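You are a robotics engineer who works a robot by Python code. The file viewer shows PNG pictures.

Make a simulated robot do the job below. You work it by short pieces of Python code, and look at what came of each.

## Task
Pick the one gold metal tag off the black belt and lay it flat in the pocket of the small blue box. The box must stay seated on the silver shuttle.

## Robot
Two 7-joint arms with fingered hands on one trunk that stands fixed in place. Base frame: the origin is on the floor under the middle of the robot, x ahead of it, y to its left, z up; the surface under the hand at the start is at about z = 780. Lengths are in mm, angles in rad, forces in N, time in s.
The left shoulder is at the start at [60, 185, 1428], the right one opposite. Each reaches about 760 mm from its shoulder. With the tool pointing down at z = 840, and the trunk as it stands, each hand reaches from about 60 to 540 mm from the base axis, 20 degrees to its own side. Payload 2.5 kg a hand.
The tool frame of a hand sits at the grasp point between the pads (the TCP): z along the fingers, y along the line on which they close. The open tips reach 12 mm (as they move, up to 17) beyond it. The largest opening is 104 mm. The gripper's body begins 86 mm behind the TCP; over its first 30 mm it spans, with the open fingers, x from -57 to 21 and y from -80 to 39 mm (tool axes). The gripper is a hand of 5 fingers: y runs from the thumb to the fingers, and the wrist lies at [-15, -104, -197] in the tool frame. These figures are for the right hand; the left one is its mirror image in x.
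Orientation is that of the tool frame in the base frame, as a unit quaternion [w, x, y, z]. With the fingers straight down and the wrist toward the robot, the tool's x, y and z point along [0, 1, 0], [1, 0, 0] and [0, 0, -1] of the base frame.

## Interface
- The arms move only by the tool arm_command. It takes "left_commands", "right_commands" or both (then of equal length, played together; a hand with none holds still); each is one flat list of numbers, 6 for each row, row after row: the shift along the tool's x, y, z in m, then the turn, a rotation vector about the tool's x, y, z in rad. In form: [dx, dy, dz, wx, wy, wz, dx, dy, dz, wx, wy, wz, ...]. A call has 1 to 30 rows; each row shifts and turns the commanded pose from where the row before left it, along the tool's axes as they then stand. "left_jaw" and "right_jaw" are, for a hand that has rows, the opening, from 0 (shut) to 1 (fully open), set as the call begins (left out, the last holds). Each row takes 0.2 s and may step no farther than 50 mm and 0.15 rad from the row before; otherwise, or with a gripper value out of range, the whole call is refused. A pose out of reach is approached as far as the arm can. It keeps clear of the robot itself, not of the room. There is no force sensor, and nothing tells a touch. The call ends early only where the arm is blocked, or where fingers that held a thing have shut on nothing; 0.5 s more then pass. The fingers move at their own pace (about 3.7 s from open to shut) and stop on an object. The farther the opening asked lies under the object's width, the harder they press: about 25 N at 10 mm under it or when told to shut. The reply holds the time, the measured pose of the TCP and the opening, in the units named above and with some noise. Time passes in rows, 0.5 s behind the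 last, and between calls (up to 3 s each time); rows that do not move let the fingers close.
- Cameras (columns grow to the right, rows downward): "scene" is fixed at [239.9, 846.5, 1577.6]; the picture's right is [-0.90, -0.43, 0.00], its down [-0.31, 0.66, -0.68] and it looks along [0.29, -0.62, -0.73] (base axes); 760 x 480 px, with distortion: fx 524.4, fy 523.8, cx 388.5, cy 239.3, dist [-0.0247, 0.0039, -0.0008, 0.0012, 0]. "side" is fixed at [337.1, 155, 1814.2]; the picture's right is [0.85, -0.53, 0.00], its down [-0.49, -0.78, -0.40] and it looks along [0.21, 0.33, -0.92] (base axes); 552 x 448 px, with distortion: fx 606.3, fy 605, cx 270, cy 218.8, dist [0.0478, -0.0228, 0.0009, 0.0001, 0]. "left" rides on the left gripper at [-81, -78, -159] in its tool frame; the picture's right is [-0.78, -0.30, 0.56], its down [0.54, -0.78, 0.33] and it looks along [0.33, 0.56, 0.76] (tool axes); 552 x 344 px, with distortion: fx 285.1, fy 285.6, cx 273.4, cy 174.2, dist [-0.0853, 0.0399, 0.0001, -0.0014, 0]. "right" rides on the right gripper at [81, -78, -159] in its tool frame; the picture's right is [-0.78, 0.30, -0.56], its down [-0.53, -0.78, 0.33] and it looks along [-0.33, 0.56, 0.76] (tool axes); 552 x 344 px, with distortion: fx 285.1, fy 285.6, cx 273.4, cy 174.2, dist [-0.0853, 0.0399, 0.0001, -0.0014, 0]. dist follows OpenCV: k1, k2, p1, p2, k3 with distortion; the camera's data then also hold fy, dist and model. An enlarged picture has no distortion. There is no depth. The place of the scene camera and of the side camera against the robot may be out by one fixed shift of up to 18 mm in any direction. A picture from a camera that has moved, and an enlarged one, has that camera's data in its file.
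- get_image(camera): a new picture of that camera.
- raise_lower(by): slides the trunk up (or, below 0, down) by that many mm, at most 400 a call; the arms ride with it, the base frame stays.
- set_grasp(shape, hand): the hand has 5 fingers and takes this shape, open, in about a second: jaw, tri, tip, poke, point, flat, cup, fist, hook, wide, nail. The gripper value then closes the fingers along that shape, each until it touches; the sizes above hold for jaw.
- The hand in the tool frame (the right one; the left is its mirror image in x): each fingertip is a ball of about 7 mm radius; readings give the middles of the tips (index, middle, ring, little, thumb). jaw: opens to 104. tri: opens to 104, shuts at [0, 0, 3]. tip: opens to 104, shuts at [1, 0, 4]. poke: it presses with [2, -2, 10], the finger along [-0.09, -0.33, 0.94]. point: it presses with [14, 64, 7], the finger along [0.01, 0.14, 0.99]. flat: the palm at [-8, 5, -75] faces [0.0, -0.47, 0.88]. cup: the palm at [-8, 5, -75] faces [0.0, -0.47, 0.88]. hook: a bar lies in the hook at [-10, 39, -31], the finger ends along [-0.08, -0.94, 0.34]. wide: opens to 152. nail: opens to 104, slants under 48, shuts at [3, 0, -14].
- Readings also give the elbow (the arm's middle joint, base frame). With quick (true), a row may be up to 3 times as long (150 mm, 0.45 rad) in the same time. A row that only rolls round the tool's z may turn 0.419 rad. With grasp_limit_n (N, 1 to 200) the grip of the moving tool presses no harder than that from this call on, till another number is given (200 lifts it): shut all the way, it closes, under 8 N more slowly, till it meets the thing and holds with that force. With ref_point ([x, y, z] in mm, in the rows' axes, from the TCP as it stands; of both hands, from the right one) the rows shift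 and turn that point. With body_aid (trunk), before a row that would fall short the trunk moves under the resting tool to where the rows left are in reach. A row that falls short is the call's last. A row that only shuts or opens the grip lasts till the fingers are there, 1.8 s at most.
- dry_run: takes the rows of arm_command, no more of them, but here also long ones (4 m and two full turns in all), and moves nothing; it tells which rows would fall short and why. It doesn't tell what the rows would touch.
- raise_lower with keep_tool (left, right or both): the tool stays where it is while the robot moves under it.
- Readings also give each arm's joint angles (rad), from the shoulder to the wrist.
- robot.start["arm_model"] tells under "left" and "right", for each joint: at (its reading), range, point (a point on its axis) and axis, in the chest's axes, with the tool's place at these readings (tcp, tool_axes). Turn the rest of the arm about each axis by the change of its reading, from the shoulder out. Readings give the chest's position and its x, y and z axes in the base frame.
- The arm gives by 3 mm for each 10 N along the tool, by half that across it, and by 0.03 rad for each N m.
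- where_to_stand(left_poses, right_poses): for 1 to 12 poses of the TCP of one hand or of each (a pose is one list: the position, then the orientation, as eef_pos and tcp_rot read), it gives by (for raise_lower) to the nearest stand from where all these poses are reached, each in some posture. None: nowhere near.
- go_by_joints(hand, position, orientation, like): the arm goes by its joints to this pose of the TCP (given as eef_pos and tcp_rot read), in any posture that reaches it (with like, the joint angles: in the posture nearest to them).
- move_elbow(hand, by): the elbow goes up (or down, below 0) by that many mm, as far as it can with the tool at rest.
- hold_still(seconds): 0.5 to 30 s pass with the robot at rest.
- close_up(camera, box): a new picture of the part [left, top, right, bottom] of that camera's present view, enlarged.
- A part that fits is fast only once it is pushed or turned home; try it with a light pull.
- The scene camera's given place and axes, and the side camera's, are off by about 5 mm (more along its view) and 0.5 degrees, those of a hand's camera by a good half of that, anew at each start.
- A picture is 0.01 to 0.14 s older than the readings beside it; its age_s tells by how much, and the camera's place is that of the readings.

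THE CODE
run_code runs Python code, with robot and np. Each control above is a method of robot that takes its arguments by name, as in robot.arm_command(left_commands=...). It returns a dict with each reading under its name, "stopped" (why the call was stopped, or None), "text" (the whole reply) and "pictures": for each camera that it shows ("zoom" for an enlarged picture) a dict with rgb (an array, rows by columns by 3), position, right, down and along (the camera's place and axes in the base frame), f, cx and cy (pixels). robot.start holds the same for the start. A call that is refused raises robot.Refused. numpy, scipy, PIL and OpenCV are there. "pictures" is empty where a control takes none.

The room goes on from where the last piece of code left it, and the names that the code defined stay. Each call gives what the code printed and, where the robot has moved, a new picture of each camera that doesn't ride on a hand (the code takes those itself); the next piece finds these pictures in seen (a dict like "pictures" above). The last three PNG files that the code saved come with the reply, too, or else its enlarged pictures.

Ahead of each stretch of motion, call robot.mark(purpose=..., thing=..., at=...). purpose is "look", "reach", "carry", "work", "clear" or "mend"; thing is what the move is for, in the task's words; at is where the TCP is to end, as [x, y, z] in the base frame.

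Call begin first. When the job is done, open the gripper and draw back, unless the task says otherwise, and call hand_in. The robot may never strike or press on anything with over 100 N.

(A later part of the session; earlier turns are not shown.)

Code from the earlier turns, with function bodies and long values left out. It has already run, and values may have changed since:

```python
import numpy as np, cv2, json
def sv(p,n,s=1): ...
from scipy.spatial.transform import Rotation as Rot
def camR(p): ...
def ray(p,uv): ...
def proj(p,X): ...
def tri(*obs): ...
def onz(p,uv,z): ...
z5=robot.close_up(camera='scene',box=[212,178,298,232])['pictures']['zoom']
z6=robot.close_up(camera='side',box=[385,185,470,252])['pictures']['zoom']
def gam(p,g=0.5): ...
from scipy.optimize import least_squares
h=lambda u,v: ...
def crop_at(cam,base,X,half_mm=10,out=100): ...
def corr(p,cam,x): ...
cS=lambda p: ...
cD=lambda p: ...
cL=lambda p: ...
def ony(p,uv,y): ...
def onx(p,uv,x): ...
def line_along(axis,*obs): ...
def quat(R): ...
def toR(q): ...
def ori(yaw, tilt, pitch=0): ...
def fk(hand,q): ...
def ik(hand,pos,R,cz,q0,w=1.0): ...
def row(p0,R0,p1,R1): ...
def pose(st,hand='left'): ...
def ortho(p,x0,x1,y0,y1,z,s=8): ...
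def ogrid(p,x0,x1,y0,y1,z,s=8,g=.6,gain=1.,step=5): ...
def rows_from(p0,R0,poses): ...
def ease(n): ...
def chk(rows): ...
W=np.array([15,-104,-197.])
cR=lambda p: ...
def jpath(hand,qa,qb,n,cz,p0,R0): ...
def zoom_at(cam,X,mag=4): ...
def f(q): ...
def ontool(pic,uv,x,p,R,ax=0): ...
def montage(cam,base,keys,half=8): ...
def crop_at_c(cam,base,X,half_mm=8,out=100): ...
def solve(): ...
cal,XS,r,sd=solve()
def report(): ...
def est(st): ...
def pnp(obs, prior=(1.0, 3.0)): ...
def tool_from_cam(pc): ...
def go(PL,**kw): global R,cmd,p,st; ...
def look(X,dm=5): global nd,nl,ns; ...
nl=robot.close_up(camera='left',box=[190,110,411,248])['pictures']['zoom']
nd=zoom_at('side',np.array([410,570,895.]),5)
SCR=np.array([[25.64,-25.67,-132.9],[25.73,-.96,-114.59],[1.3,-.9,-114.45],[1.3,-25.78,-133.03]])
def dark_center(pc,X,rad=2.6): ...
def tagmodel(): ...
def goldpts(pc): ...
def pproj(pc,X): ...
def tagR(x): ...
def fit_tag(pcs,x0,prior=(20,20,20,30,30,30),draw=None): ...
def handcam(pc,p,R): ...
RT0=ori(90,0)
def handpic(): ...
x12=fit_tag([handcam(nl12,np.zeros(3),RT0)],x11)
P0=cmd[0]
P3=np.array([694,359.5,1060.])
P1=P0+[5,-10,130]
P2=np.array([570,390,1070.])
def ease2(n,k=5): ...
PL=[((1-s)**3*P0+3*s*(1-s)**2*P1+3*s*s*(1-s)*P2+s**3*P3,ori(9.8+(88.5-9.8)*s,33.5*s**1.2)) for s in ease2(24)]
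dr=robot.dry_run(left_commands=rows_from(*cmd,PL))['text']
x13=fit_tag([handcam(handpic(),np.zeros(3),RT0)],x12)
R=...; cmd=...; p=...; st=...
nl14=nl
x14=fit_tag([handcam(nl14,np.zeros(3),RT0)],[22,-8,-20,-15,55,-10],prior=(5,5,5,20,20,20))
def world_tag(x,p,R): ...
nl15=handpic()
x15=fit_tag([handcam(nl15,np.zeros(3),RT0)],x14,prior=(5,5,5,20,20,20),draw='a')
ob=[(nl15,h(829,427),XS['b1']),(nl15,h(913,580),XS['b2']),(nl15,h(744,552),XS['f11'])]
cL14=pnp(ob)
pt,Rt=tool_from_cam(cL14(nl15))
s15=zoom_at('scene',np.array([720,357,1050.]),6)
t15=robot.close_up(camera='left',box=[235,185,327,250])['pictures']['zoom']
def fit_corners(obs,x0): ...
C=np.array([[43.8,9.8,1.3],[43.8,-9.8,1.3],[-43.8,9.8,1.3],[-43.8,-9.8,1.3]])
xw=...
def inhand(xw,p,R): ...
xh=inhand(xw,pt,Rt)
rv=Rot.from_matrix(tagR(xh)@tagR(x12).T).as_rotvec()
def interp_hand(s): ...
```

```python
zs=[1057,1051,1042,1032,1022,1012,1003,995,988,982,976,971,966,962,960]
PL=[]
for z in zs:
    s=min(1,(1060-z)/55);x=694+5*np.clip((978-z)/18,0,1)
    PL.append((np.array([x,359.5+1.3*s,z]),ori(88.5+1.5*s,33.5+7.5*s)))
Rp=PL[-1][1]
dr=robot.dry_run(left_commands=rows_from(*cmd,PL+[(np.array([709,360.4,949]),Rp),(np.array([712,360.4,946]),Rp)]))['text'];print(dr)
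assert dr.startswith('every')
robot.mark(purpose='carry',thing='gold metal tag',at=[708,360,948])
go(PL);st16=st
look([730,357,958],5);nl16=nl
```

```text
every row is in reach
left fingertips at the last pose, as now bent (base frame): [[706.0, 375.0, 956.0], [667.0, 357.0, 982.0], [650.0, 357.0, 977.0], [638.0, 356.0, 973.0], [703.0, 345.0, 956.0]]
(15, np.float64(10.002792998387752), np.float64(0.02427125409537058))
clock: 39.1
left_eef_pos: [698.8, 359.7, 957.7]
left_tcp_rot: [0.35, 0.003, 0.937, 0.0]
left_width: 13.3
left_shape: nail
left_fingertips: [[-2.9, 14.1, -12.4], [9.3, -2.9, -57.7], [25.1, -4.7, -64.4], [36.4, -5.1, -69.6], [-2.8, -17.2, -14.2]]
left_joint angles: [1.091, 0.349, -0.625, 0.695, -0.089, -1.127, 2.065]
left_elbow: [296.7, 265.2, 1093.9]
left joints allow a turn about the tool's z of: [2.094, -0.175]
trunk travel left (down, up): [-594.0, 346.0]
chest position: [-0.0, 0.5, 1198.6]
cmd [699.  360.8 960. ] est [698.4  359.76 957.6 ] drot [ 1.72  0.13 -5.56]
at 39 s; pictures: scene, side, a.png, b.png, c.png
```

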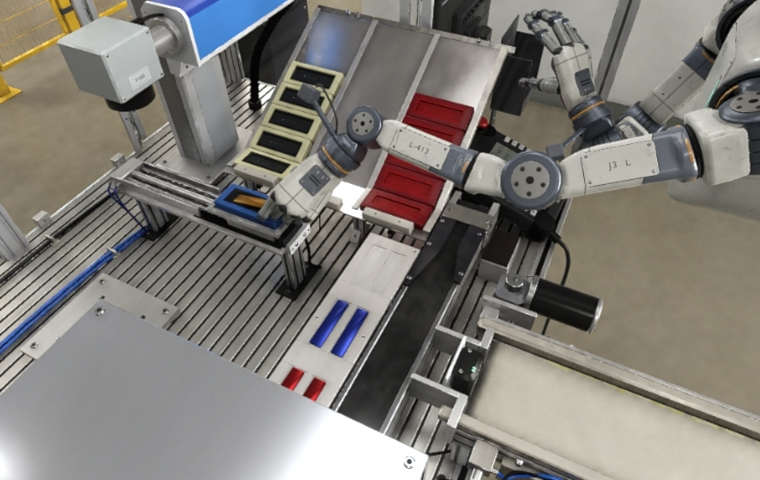

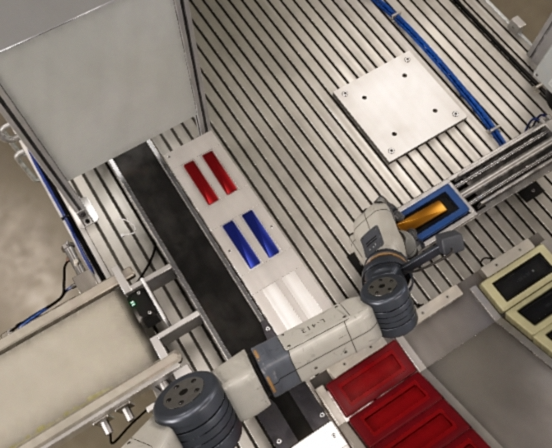

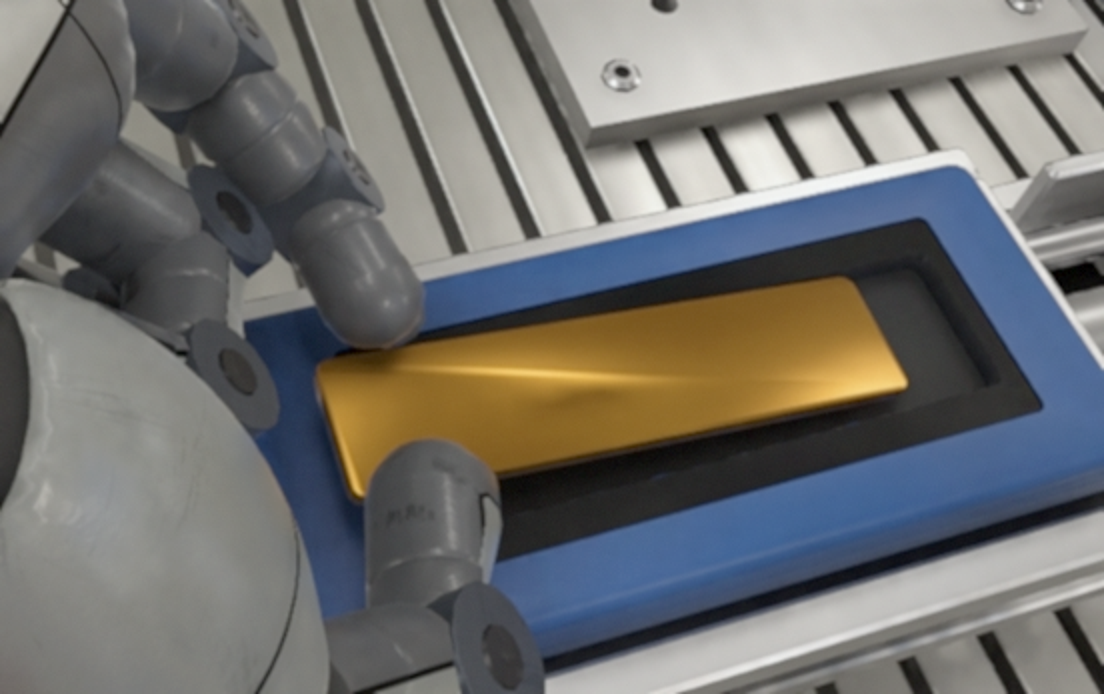

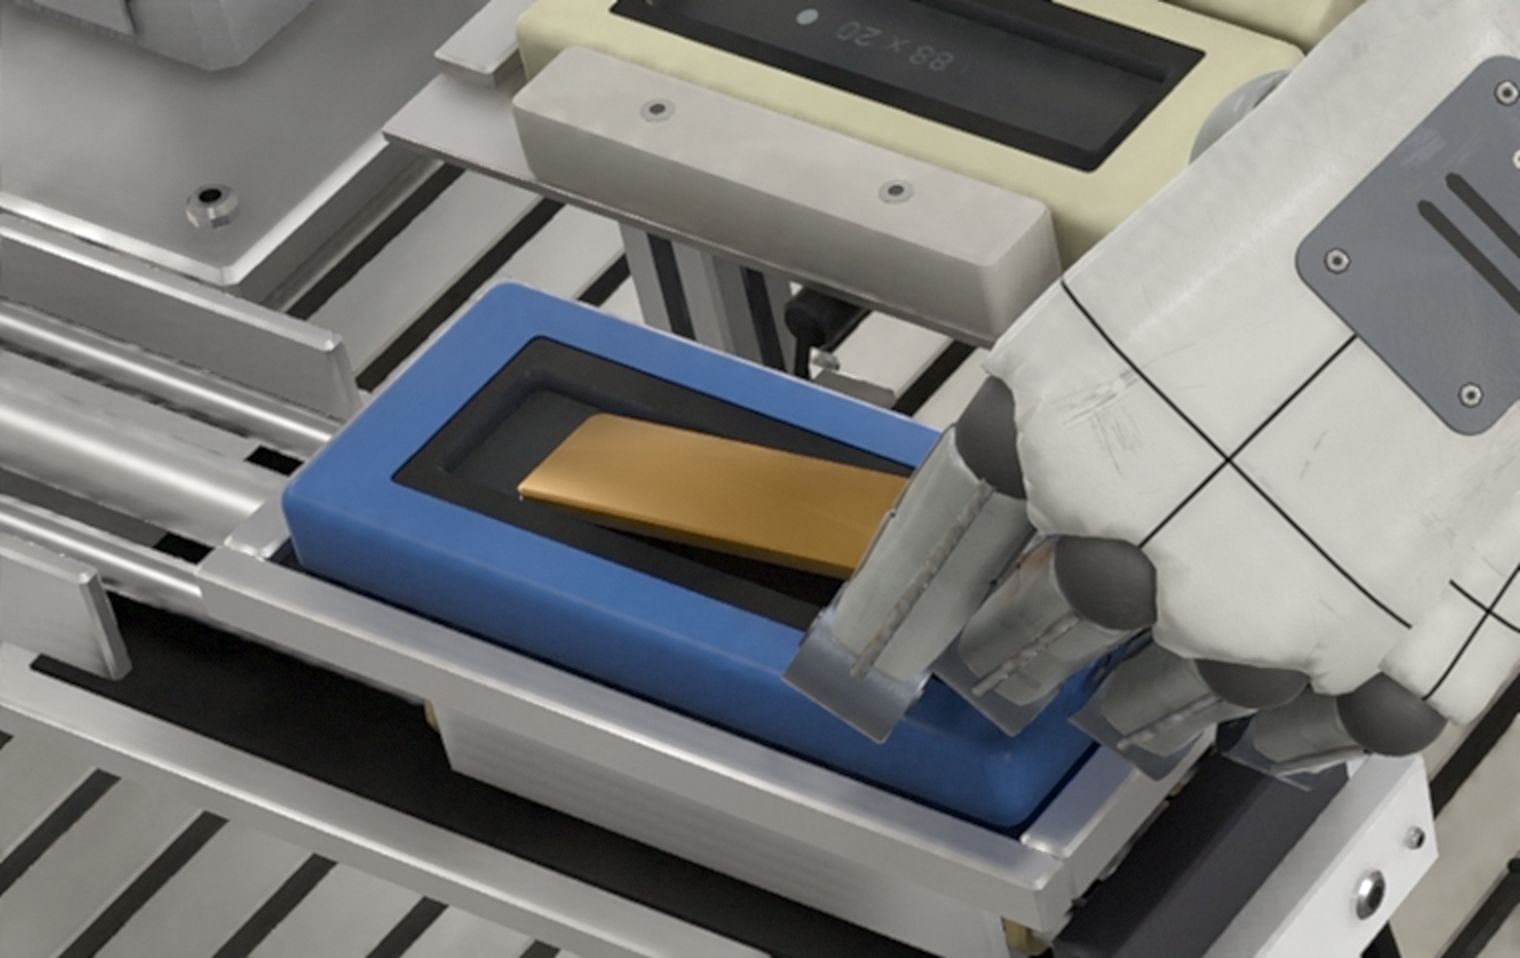

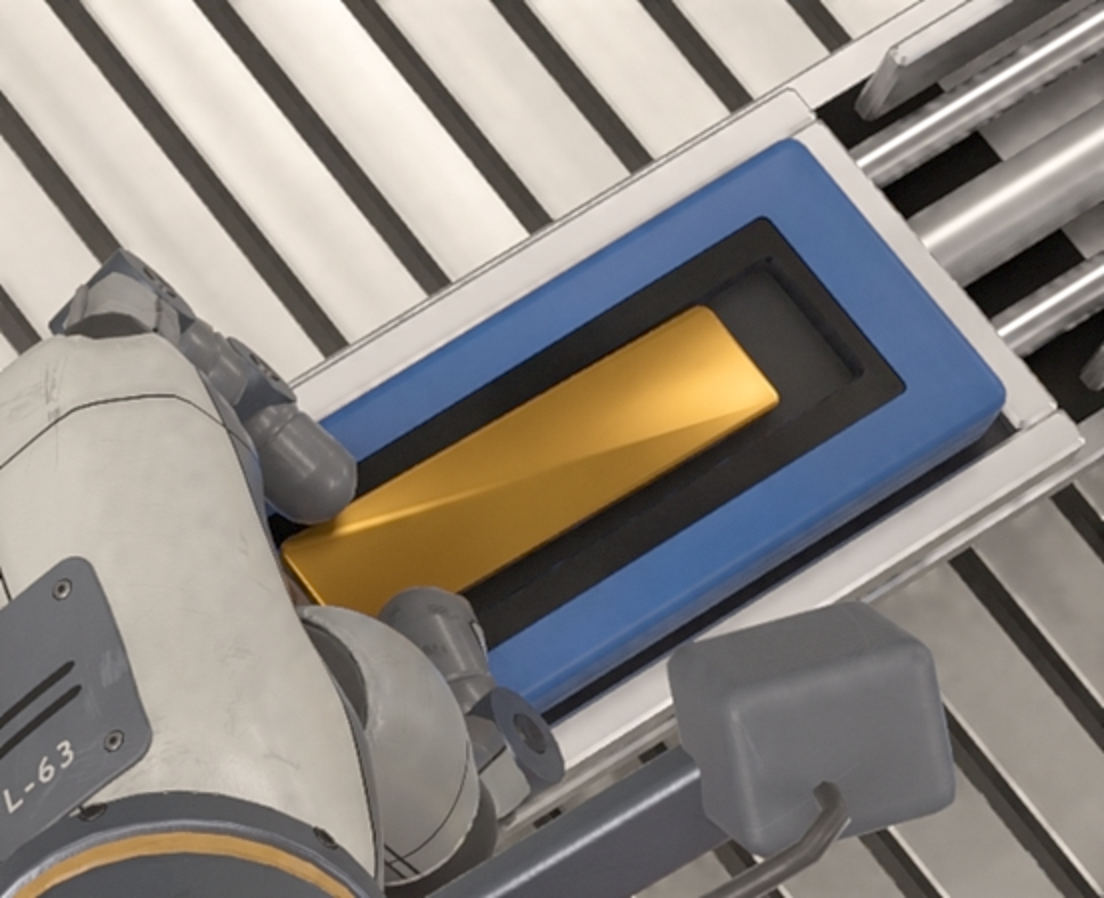

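```python
cL16=pnp([(nl,h(925,215),XS['b1']),(nl,h(1045,408),XS['b2'])],prior=(1.5,2))
pt,Rt=tool_from_cam(cL16(nl));print(pt)
xw=fit_corners([(cD(nd),h(706,303),C[0]),(cL16(nl),h(849,276),C[0]),(cS(ns),h(516,486),C[0]),(cD(nd),h(781,400),C[1]),(cL16(nl),h(910,386),C[1]),(cS(ns),h(594,412),C[1]),(cL16(nl),h(317,362),C[2]),(cD(nd),h(280,543),C[2]),(cL16(nl),h(355,499),C[3])],[727,357,956,0,10,5])
print(xw[:3]+C@tagR(xw).T)
print('box corners now',tri((cD(nd),h(766,214)),(cS(ns),h(390,480))),XS['b1'],tri((cD(nd),h(908,388)),(cS(ns),h(538,334))),XS['b2'])
print('index ball',p+R@[-2.9,14.5,-13],'thumb',p+R@[-2.4,-16.7,-14.2])
print('screw',tri((cD(nd),h(62,589)),(cS(ns),h(1337,260))),p+R@SCR[2])
sv(np.vstack([ogrid(pp,670,805,325,390,950.9,9,.6,2) for pp in (cS(z5),cD(z6))]),'box')
```

```text
pnp [-0.92  1.11 -0.82  0.13  0.48  0.42] res 0.08486184982211853
[696.35 359.81 956.63]
fit [726.04 357.89 954.83   0.49   8.64   3.24] max res 0.3979422816804572
[[769.54 367.97 950.07]
 [769.54 348.41 948.98]
 [682.94 367.23 963.24]
 [682.94 347.66 962.14]]
box corners now (array([786.76, 374.82, 950.49]), [0.2, 0.2]) [786.63 374.67 950.87] (array([786.49, 339.45, 950.73]), [0.1, 0.1]) [786.41 339.26 950.86]
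index ball [692.15 374.27 969.34] thumb [690.81 343.08 969.86]
screw (array([ 621.24,  359.36, 1043.18]), [0.2, 0.2]) [ 622.34  359.13 1043.13]
at 39 s; pictures: box.png
```

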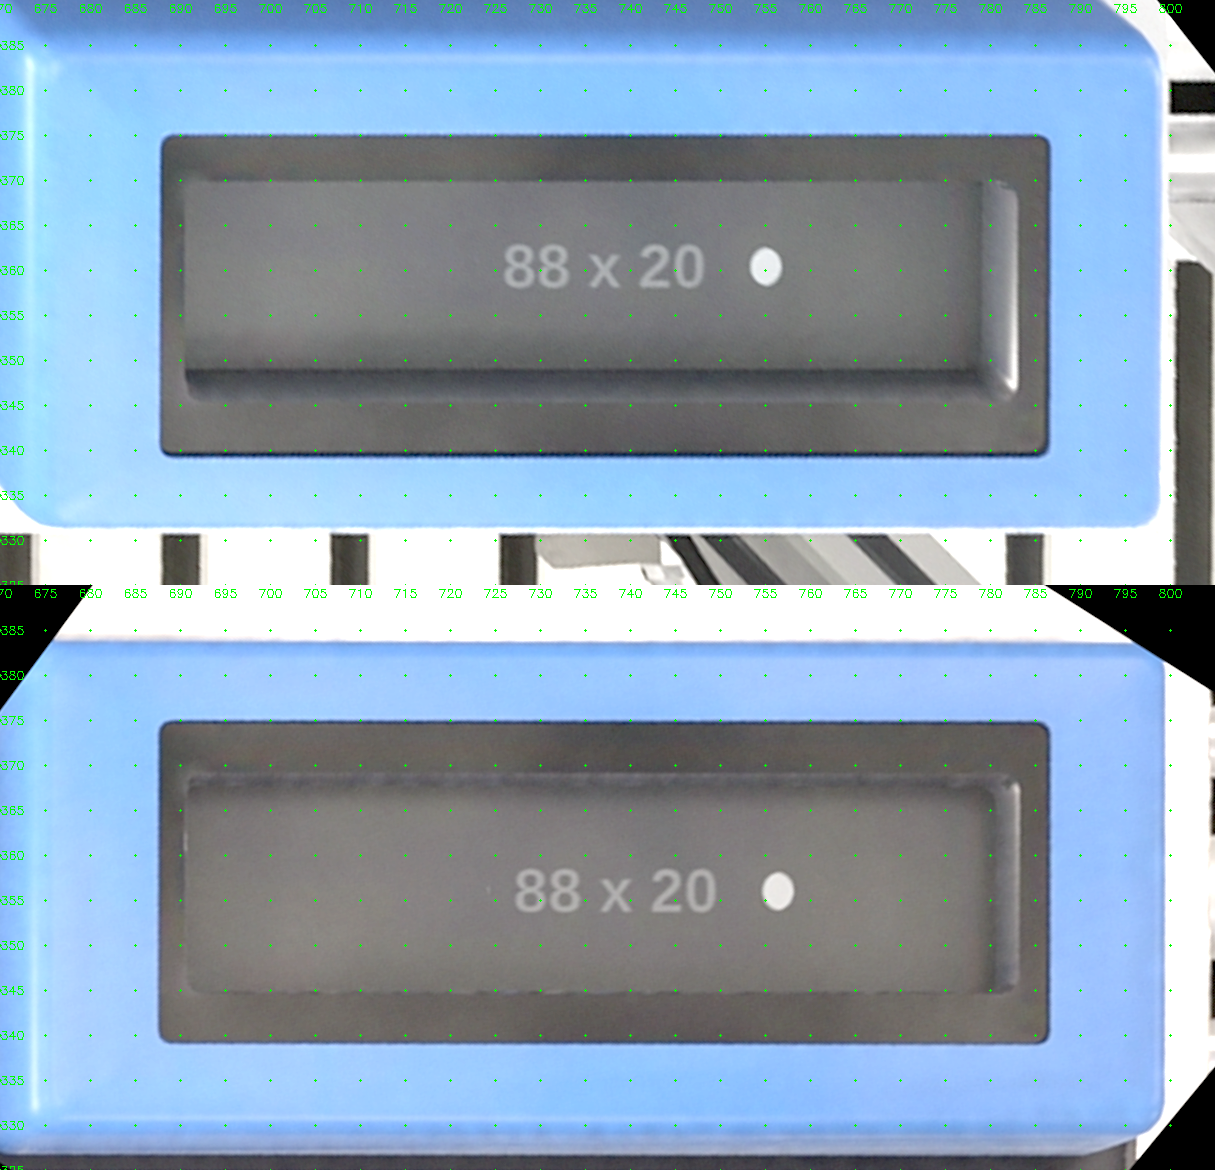

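```python
c0=cmd[0].copy()
PL=[(c0+d_,Rp) for d_ in np.array([[2.5,-.1,-1.5],[5.5,-.2,-3.2],[8.5,-.3,-5],[10.3,-.4,-6.8],[10.8,-.4,-8.2]])]
robot.mark(purpose='carry',thing='gold metal tag',at=[float(v) for v in PL[-1][0]])
go(PL);st17=st
look([730,357,958],5)
sv(ogrid(cD(nd),670,805,325,390,950.9,9,.7,1.3),'c')
```

```text
(5, np.float64(3.4999999999999765), np.float64(0.0))
clock: 40.6
left_eef_pos: [709.4, 360.3, 949.5]
left_tcp_rot: [0.351, 0.004, 0.936, -0.002]
left_width: 13.3
left_shape: nail
left_fingertips: [[-2.9, 14.1, -12.4], [9.3, -2.9, -57.7], [25.1, -4.7, -64.4], [36.4, -5.1, -69.6], [-2.8, -17.2, -14.2]]
left_joint angles: [1.176, 0.274, -0.639, 0.454, -0.113, -0.997, 2.084]
left_elbow: [309.5, 247.0, 1114.9]
left joints allow a turn about the tool's z of: [1.92, 0.0]
trunk travel left (down, up): [-594.0, 346.0]
chest position: [-0.1, 0.5, 1198.6]
cmd [709.8 360.4 951.8] est [709.57 360.45 948.83] drot [-0.95 -0.73 -7.34]
at 41 s; pictures: scene, side, a.png, b.png, c.png
```

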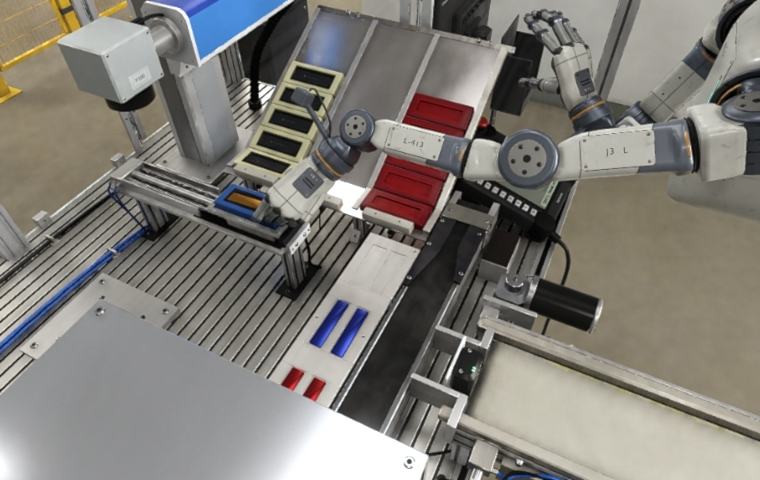

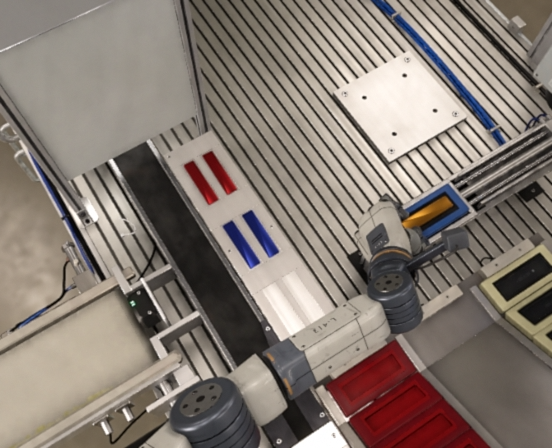

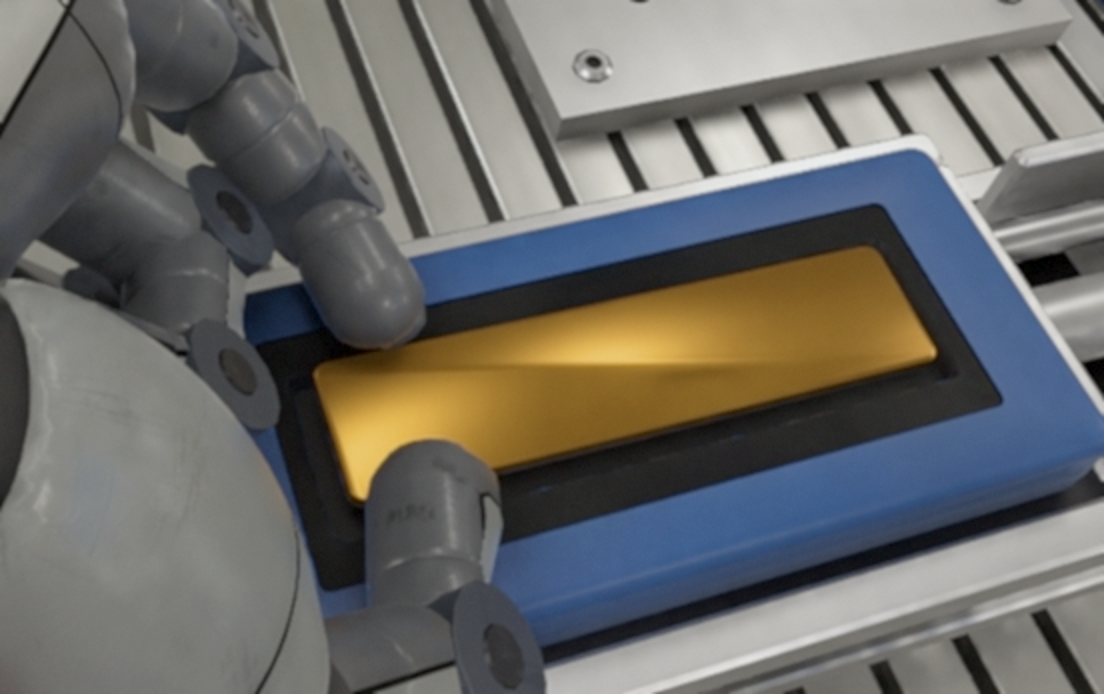

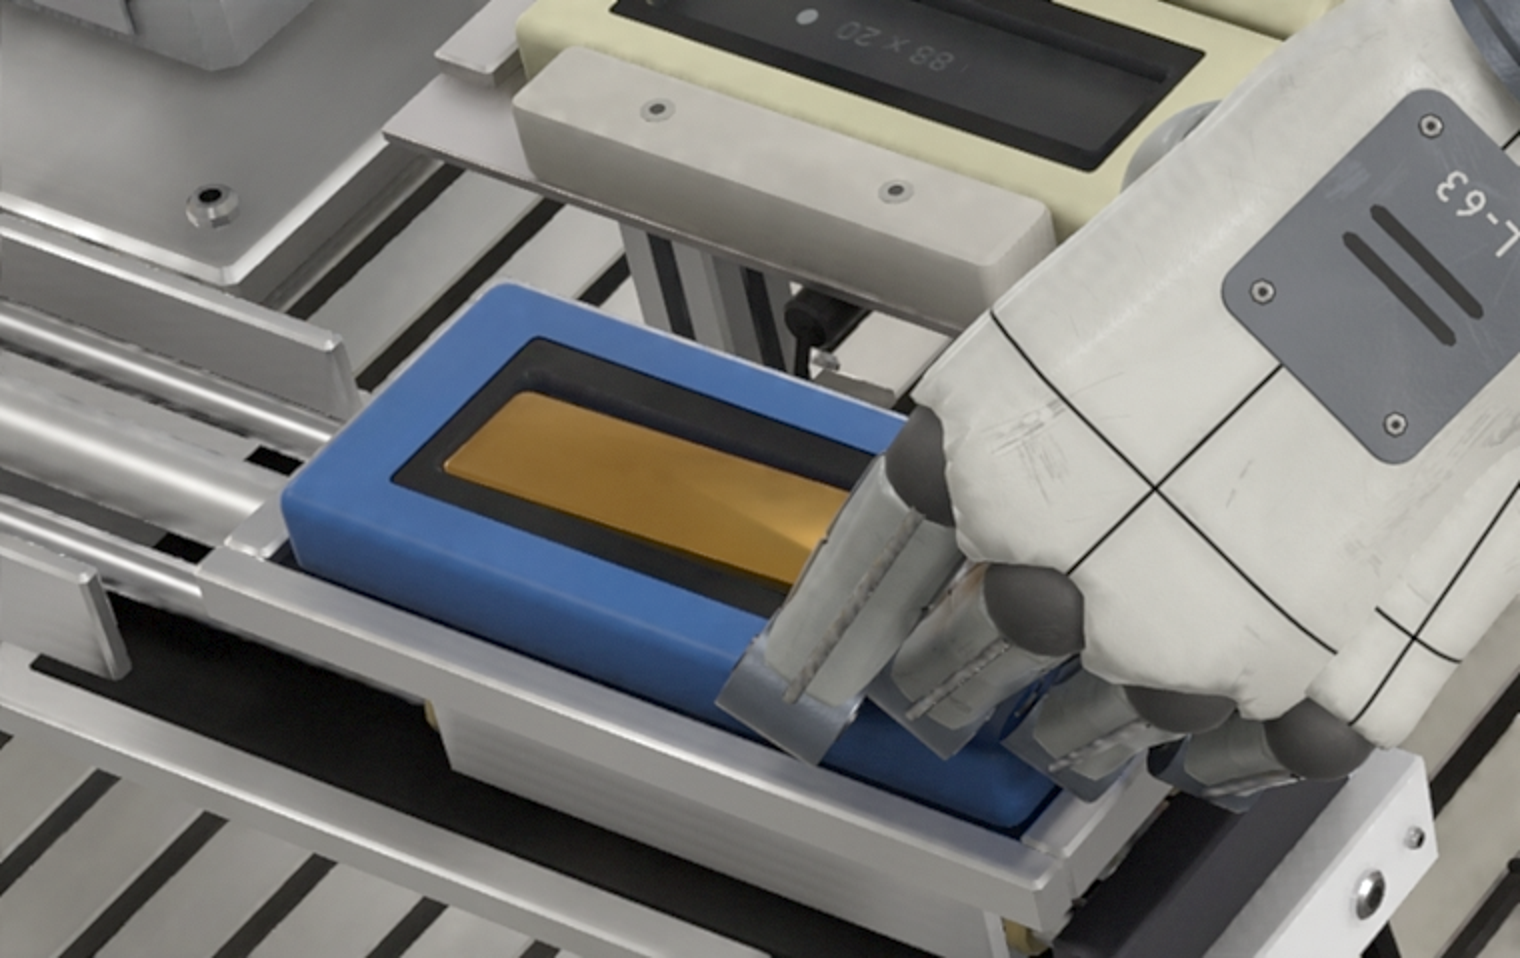

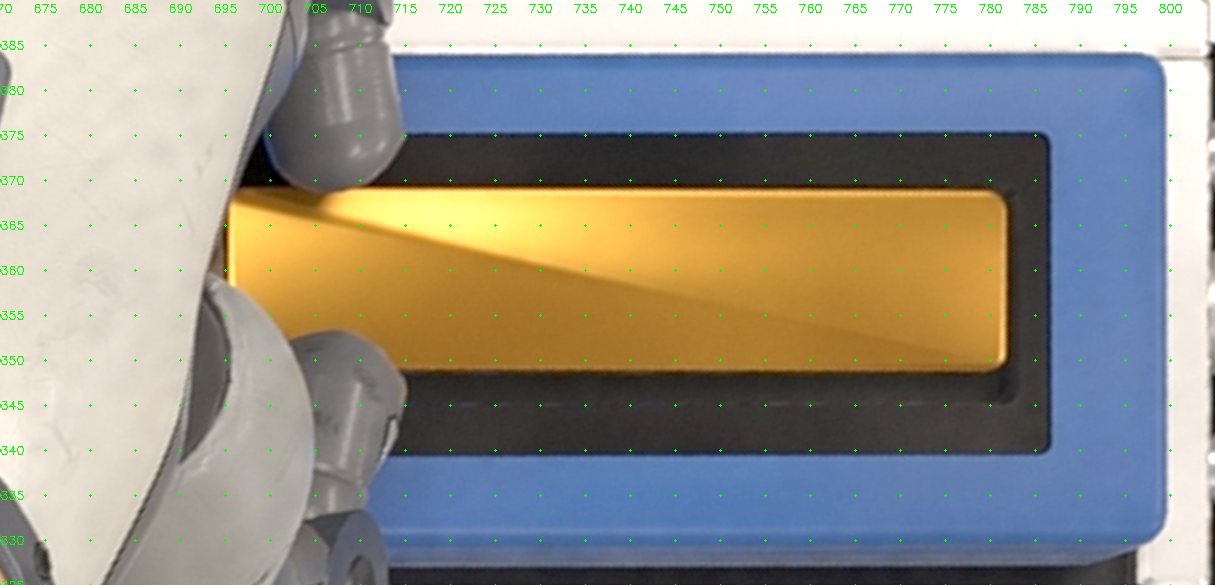

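```python
go([(cmd[0]+[-.7,-1.3,0],Rp)])
robot.mark(purpose='clear',thing='gold metal tag',at=[560,370,1060])
go([cmd]*3,left_jaw=26/104);st18=st
look([730,357,958],5)
sv(ogrid(cD(nd),670,805,325,390,950.9,9,.7,1.3),'c')
```

```text
(1, np.float64(1.4764823060233716), np.float64(0.0))
clock: 41.2
left_eef_pos: [710.8, 359.6, 950.6]
left_tcp_rot: [0.35, 0.003, 0.937, -0.001]
left_width: 13.3
left_shape: nail
left_fingertips: [[-2.9, 14.1, -12.4], [9.3, -2.9, -57.7], [25.1, -4.7, -64.4], [36.4, -5.1, -69.6], [-2.8, -17.2, -14.2]]
left_joint angles: [1.171, 0.276, -0.639, 0.469, -0.115, -1.007, 2.086]
left_elbow: [307.7, 247.0, 1111.8]
left joints allow a turn about the tool's z of: [1.92, 0.0]
trunk travel left (down, up): [-594.0, 346.0]
chest position: [-0.0, 0.5, 1198.6]
cmd [709.1 359.1 951.8] est [710.14 359.52 949.78] drot [ 0.44  0.13 -5.72]
(3, np.float64(0.0), np.float64(0.0))
clock: 42.9
left_eef_pos: [710.9, 359.4, 950.6]
left_tcp_rot: [0.35, 0.003, 0.937, -0.001]
left_width: 26.9
left_shape: nail
left_fingertips: [[-2.1, 21.1, -14.6], [9.6, -4.5, -47.6], [25.0, -7.4, -56.3], [36.0, -7.7, -62.2], [-1.4, -21.0, -14.8]]
left_joint angles: [1.171, 0.276, -0.639, 0.469, -0.115, -1.007, 2.086]
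left_elbow: [307.7, 247.0, 1111.8]
left joints allow a turn about the tool's z of: [1.92, 0.0]
trunk travel left (down, up): [-594.0, 346.0]
chest position: [-0.0, 0.5, 1198.6]
cmd [709.1 359.1 951.8] est [710.19 359.42 949.78] drot [ 0.44  0.13 -5.72]
at 43 s; pictures: scene, side, a.png, b.png, c.png
```

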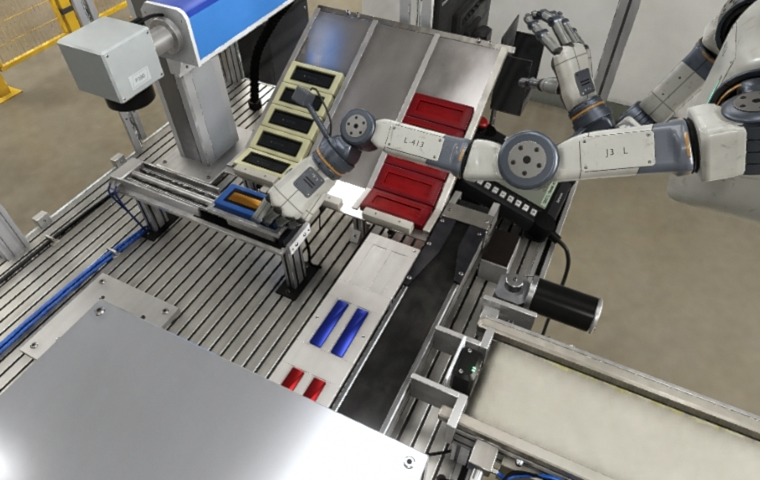

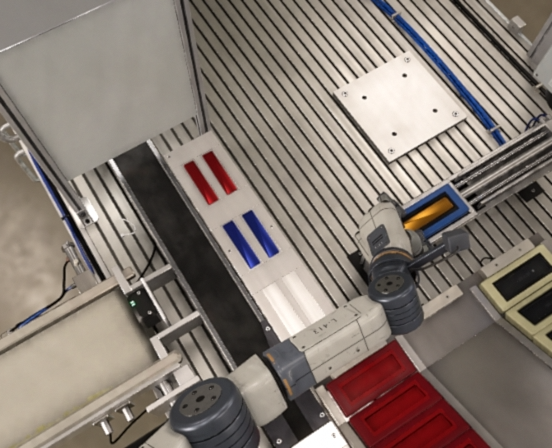

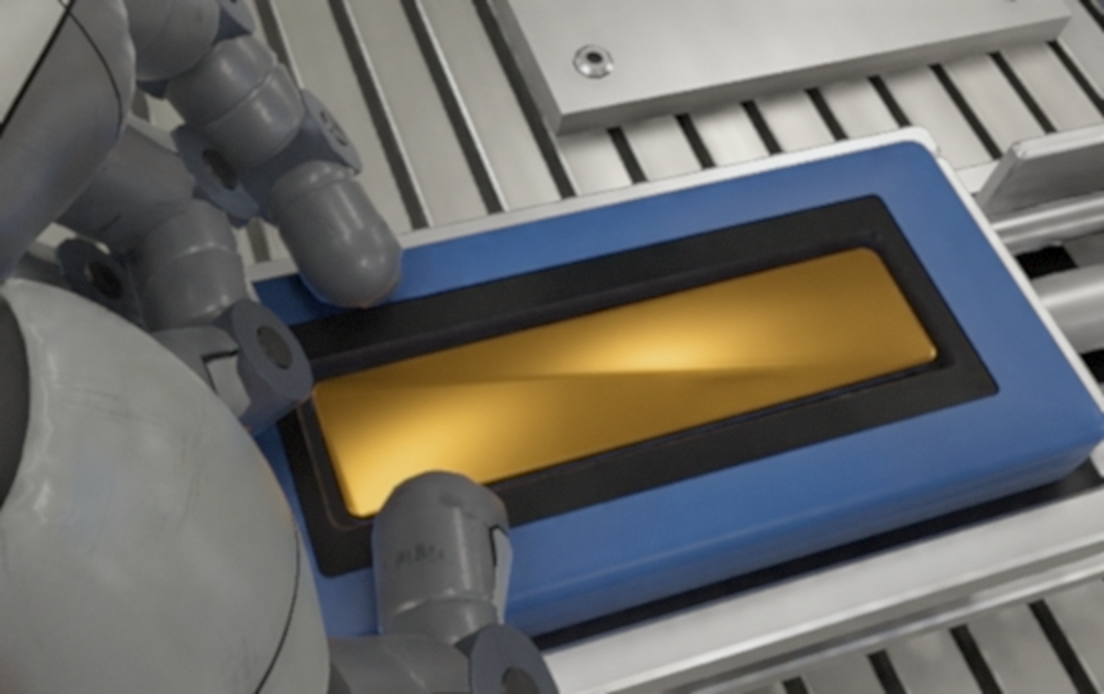

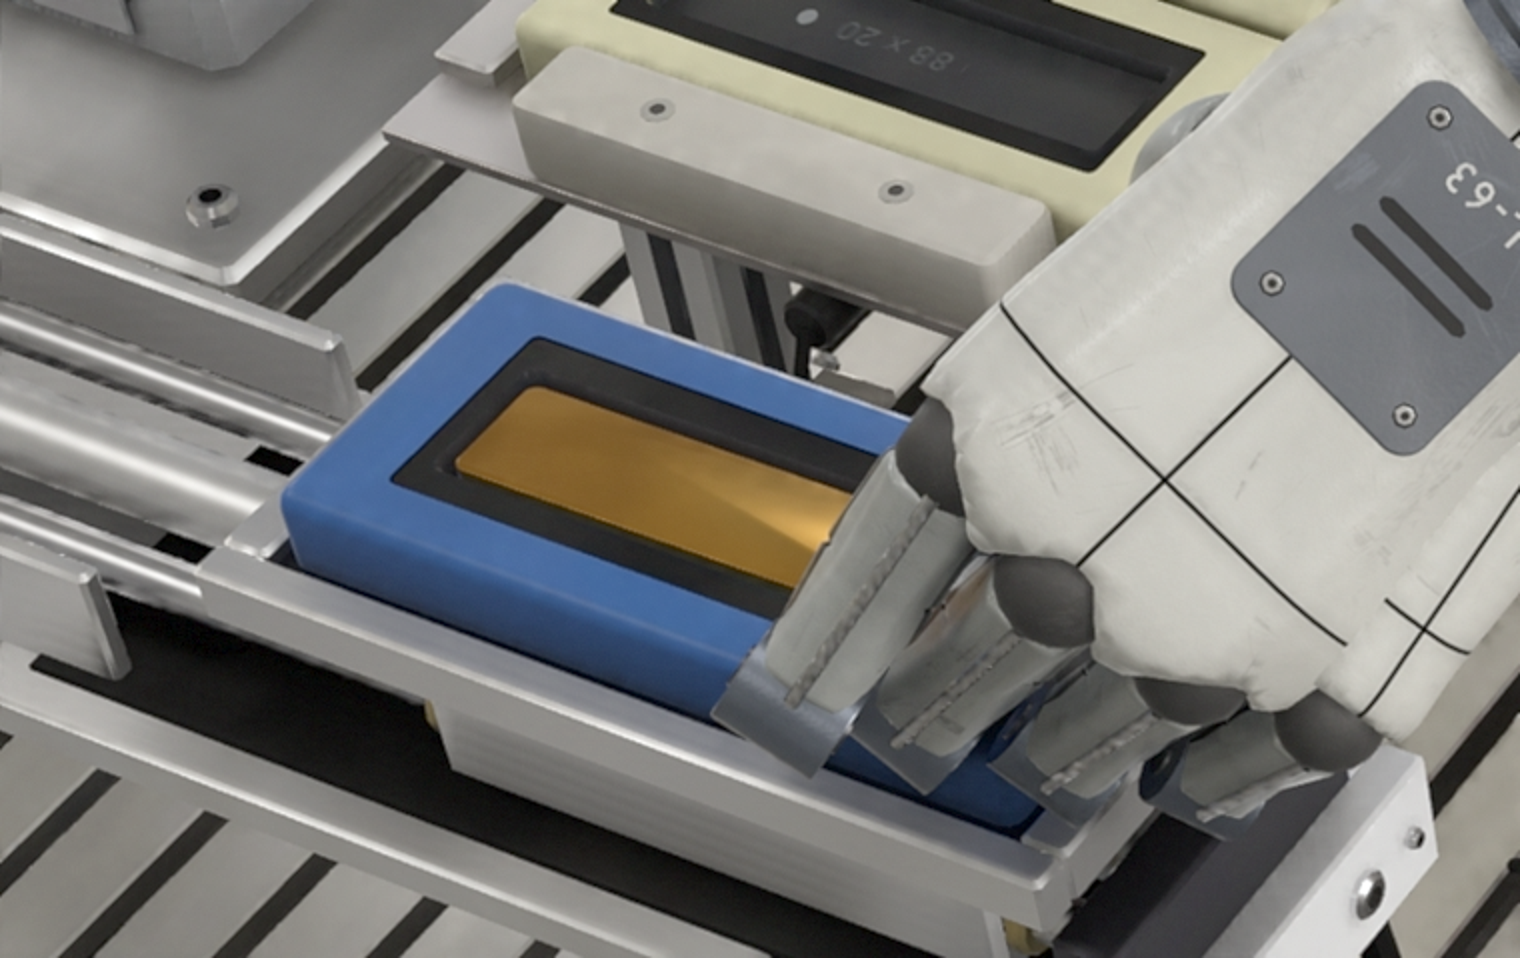

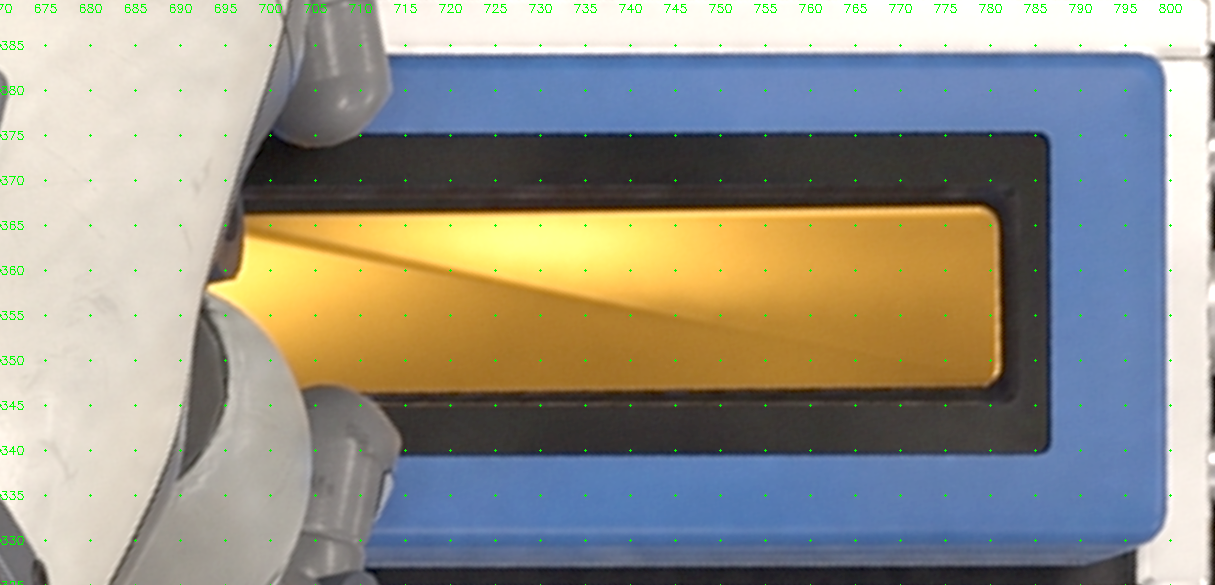

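```python
P0=cmd[0];P2=np.array([575,385,1075.]);P1=P0+[-10,0,110]
PL=[((1-s)**2*P0+2*s*(1-s)*P1+s*s*P2,ori(90-12*s,41-13*s)) for s in ease(12)]
dr=robot.dry_run(left_commands=rows_from(*cmd,PL))['text'];print(dr);assert dr.startswith('every')
robot.mark(purpose='clear',thing='gold metal tag',at=[575,385,1075])
go(PL,left_jaw=1.0)
f5=robot.close_up(camera='scene',box=[212,178,298,232])['pictures']['zoom']
f6=robot.close_up(camera='side',box=[385,185,470,252])['pictures']['zoom']
xf=fit_tag([cS(f5),cD(f6)],[737.5,357,948.2,0,0,0],prior=(3,3,3,5,5,5))
sv(gam(f5,.6),'a',2)
sv(np.vstack([ogrid(pp,670,805,325,390,950.9,9,.7,1.3) for pp in (cS(f5),cD(f6))]),'b')
sv(np.hstack([z5['rgb'],f5['rgb']]),'c')
```

```text
every row is in reach
left fingertips at the last pose, as now bent (base frame): [[575.0, 407.0, 1087.0], [545.0, 387.0, 1111.0], [526.0, 388.0, 1111.0], [514.0, 390.0, 1111.0], [565.0, 366.0, 1088.0]]
(12, np.float64(22.537833835575192), np.float64(0.03087772183082681))
clock: 45.8
left_eef_pos: [573.5, 385.3, 1073.6]
left_tcp_rot: [0.24, 0.102, 0.965, -0.024]
left_width: 94.9
left_shape: nail
left_fingertips: [[-0.1, 57.5, 3.1], [9.6, -4.5, -47.6], [25.0, -7.4, -56.3], [36.0, -7.7, -62.2], [0.0, -58.7, 1.3]]
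left_joint angles: [0.963, 0.75, -0.422, 1.545, 0.29, -1.745, 1.581]
left_elbow: [235.9, 362.5, 1098.4]
left joints allow a turn about the tool's z of: [2.618, -1.222]
trunk travel left (down, up): [-594.0, 346.0]
chest position: [-0.4, -0.2, 1199.3]
cmd [ 575.  385. 1075.] est [ 573.41  384.55 1072.93] drot [ 2.96  0.31 -1.8 ]
tag [737.86 357.04 948.95   0.35   0.49   4.89] med res 0.07 held end [693.86 356.77 949.33] free end [781.86 357.31 948.58]
at 46 s; pictures: scene, side, a.png, b.png, c.png
```

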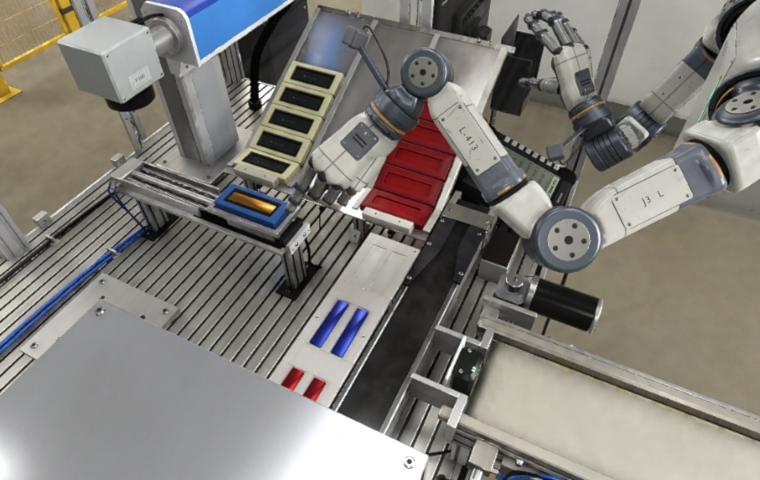

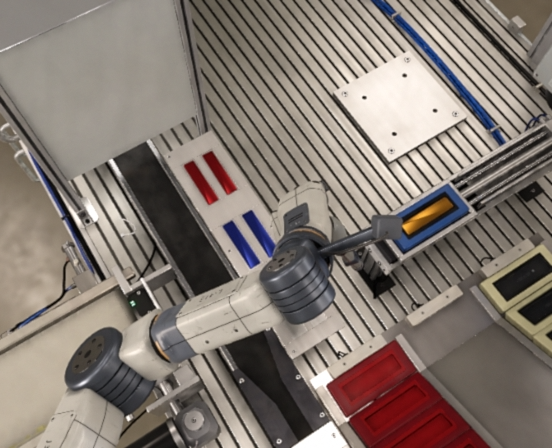

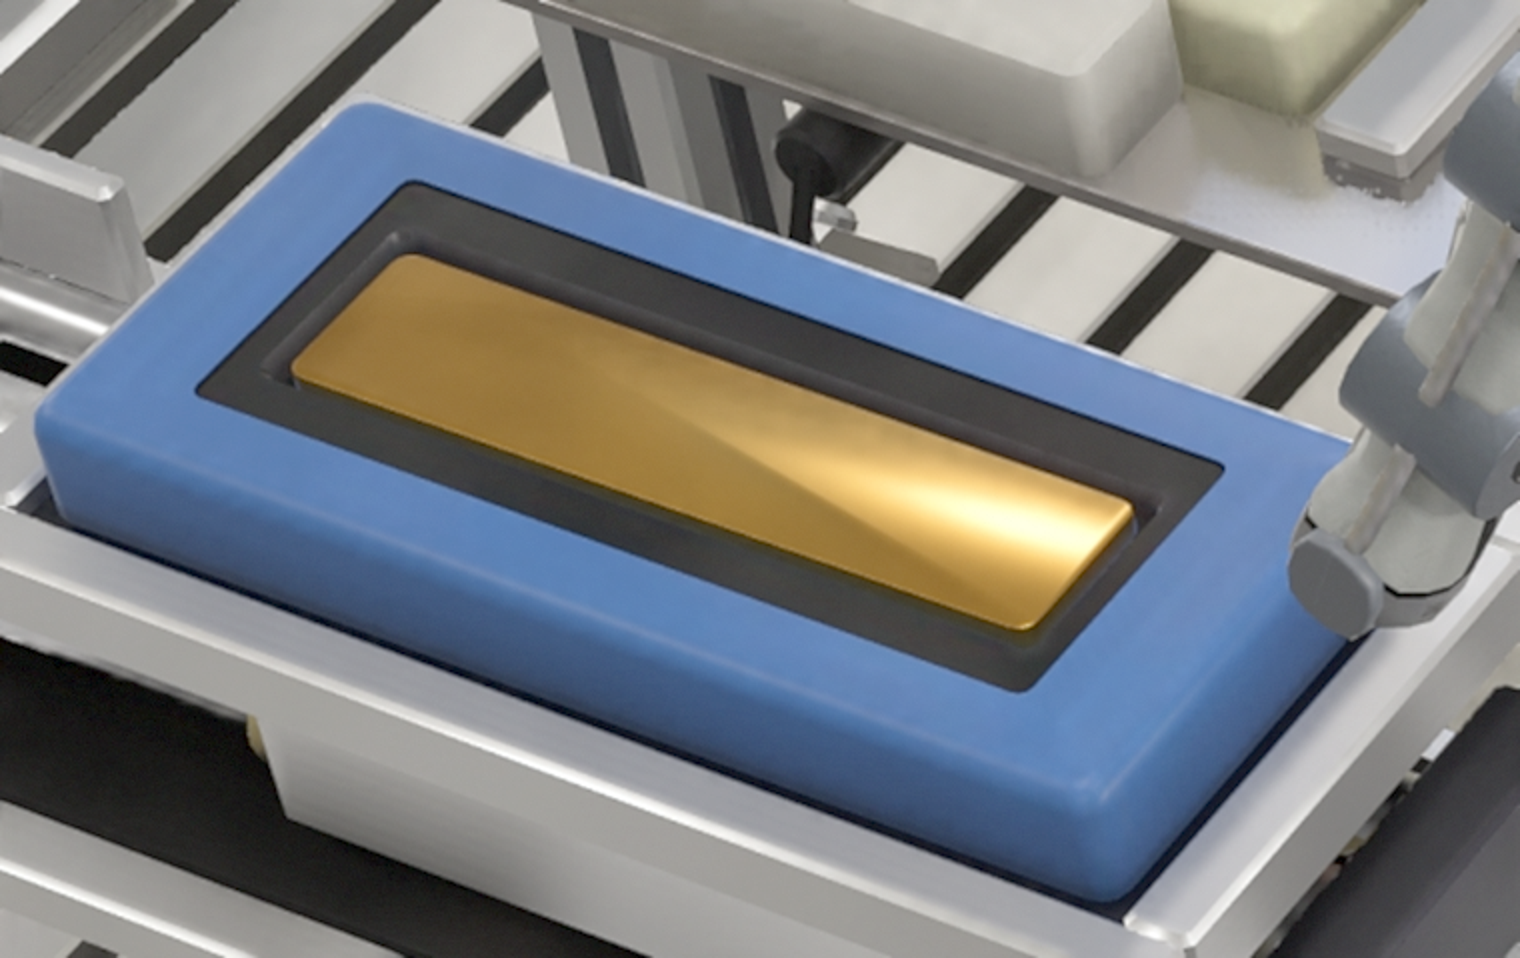

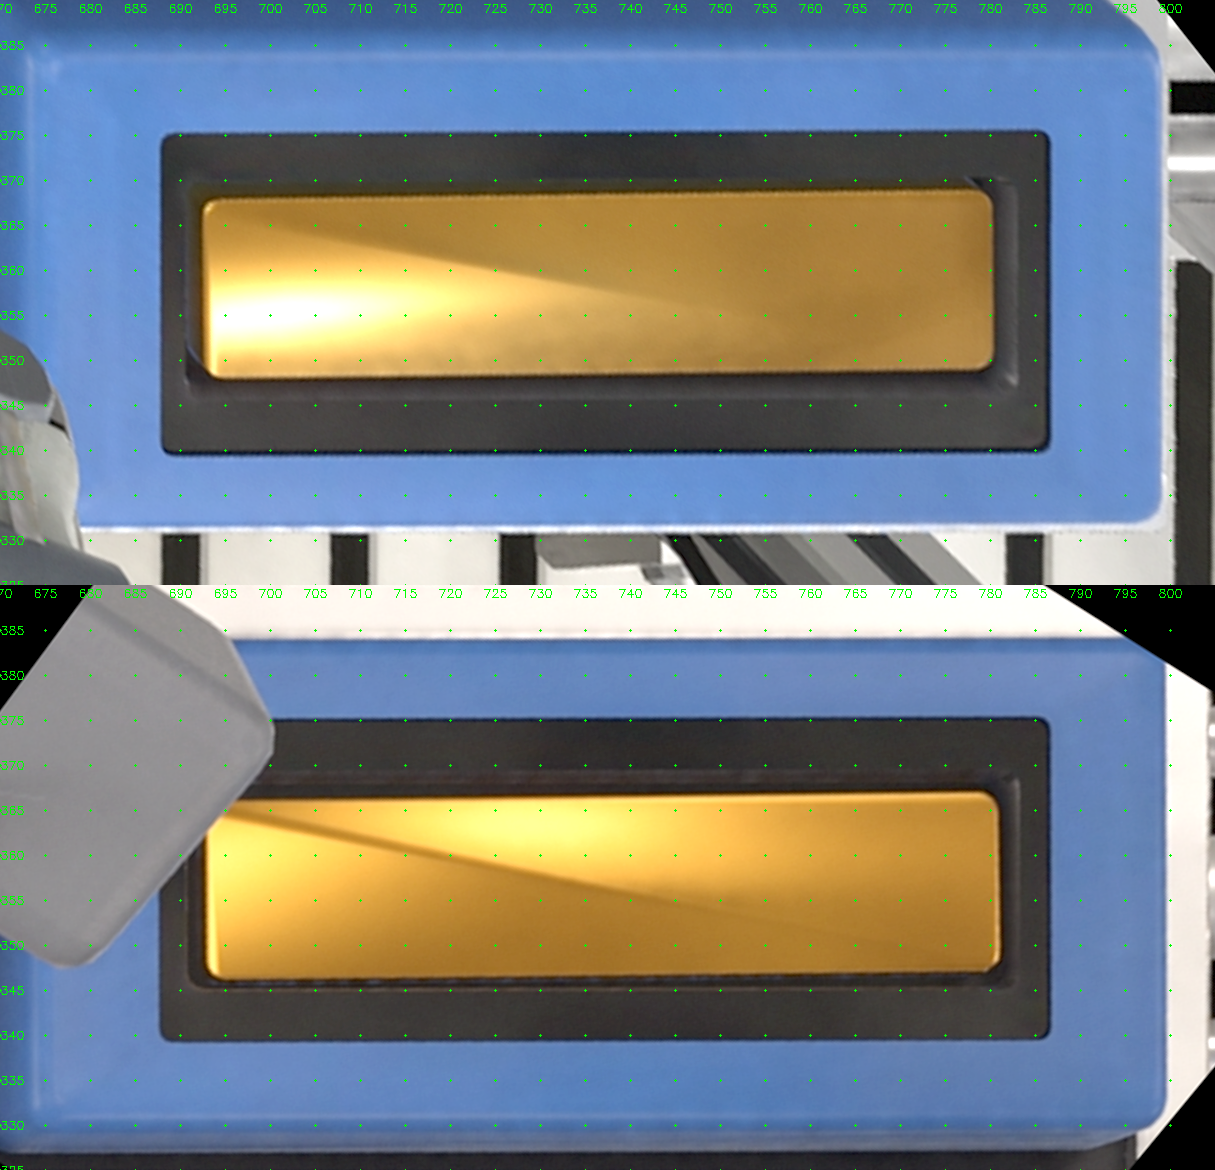

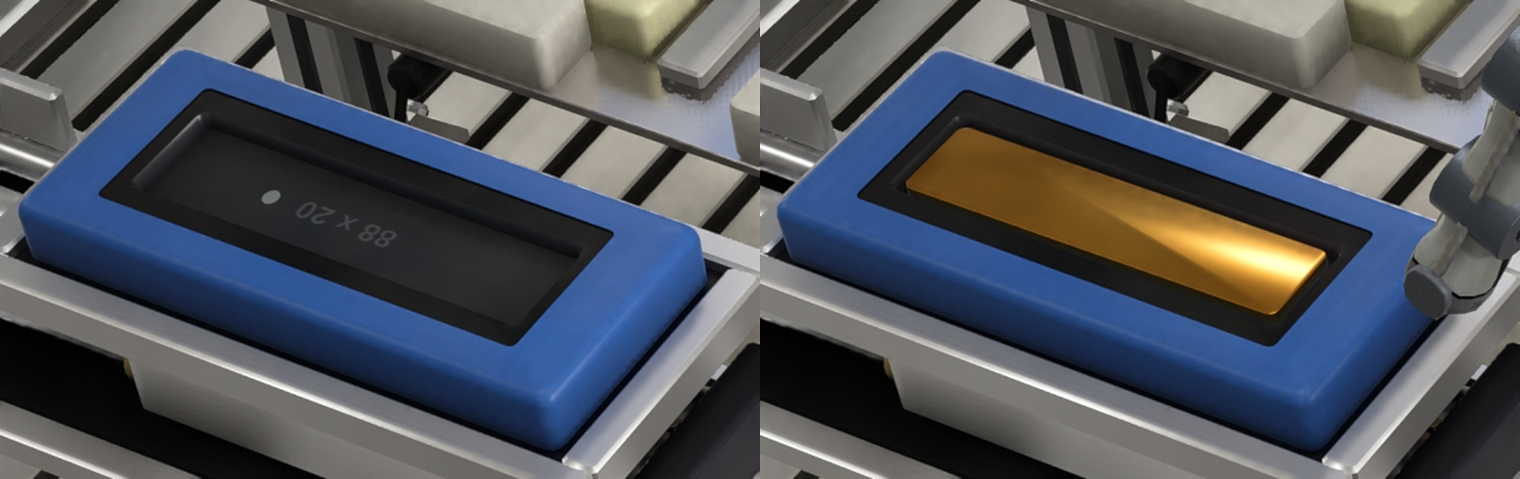

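Request:
hand_in()

```text
Handed in.
```

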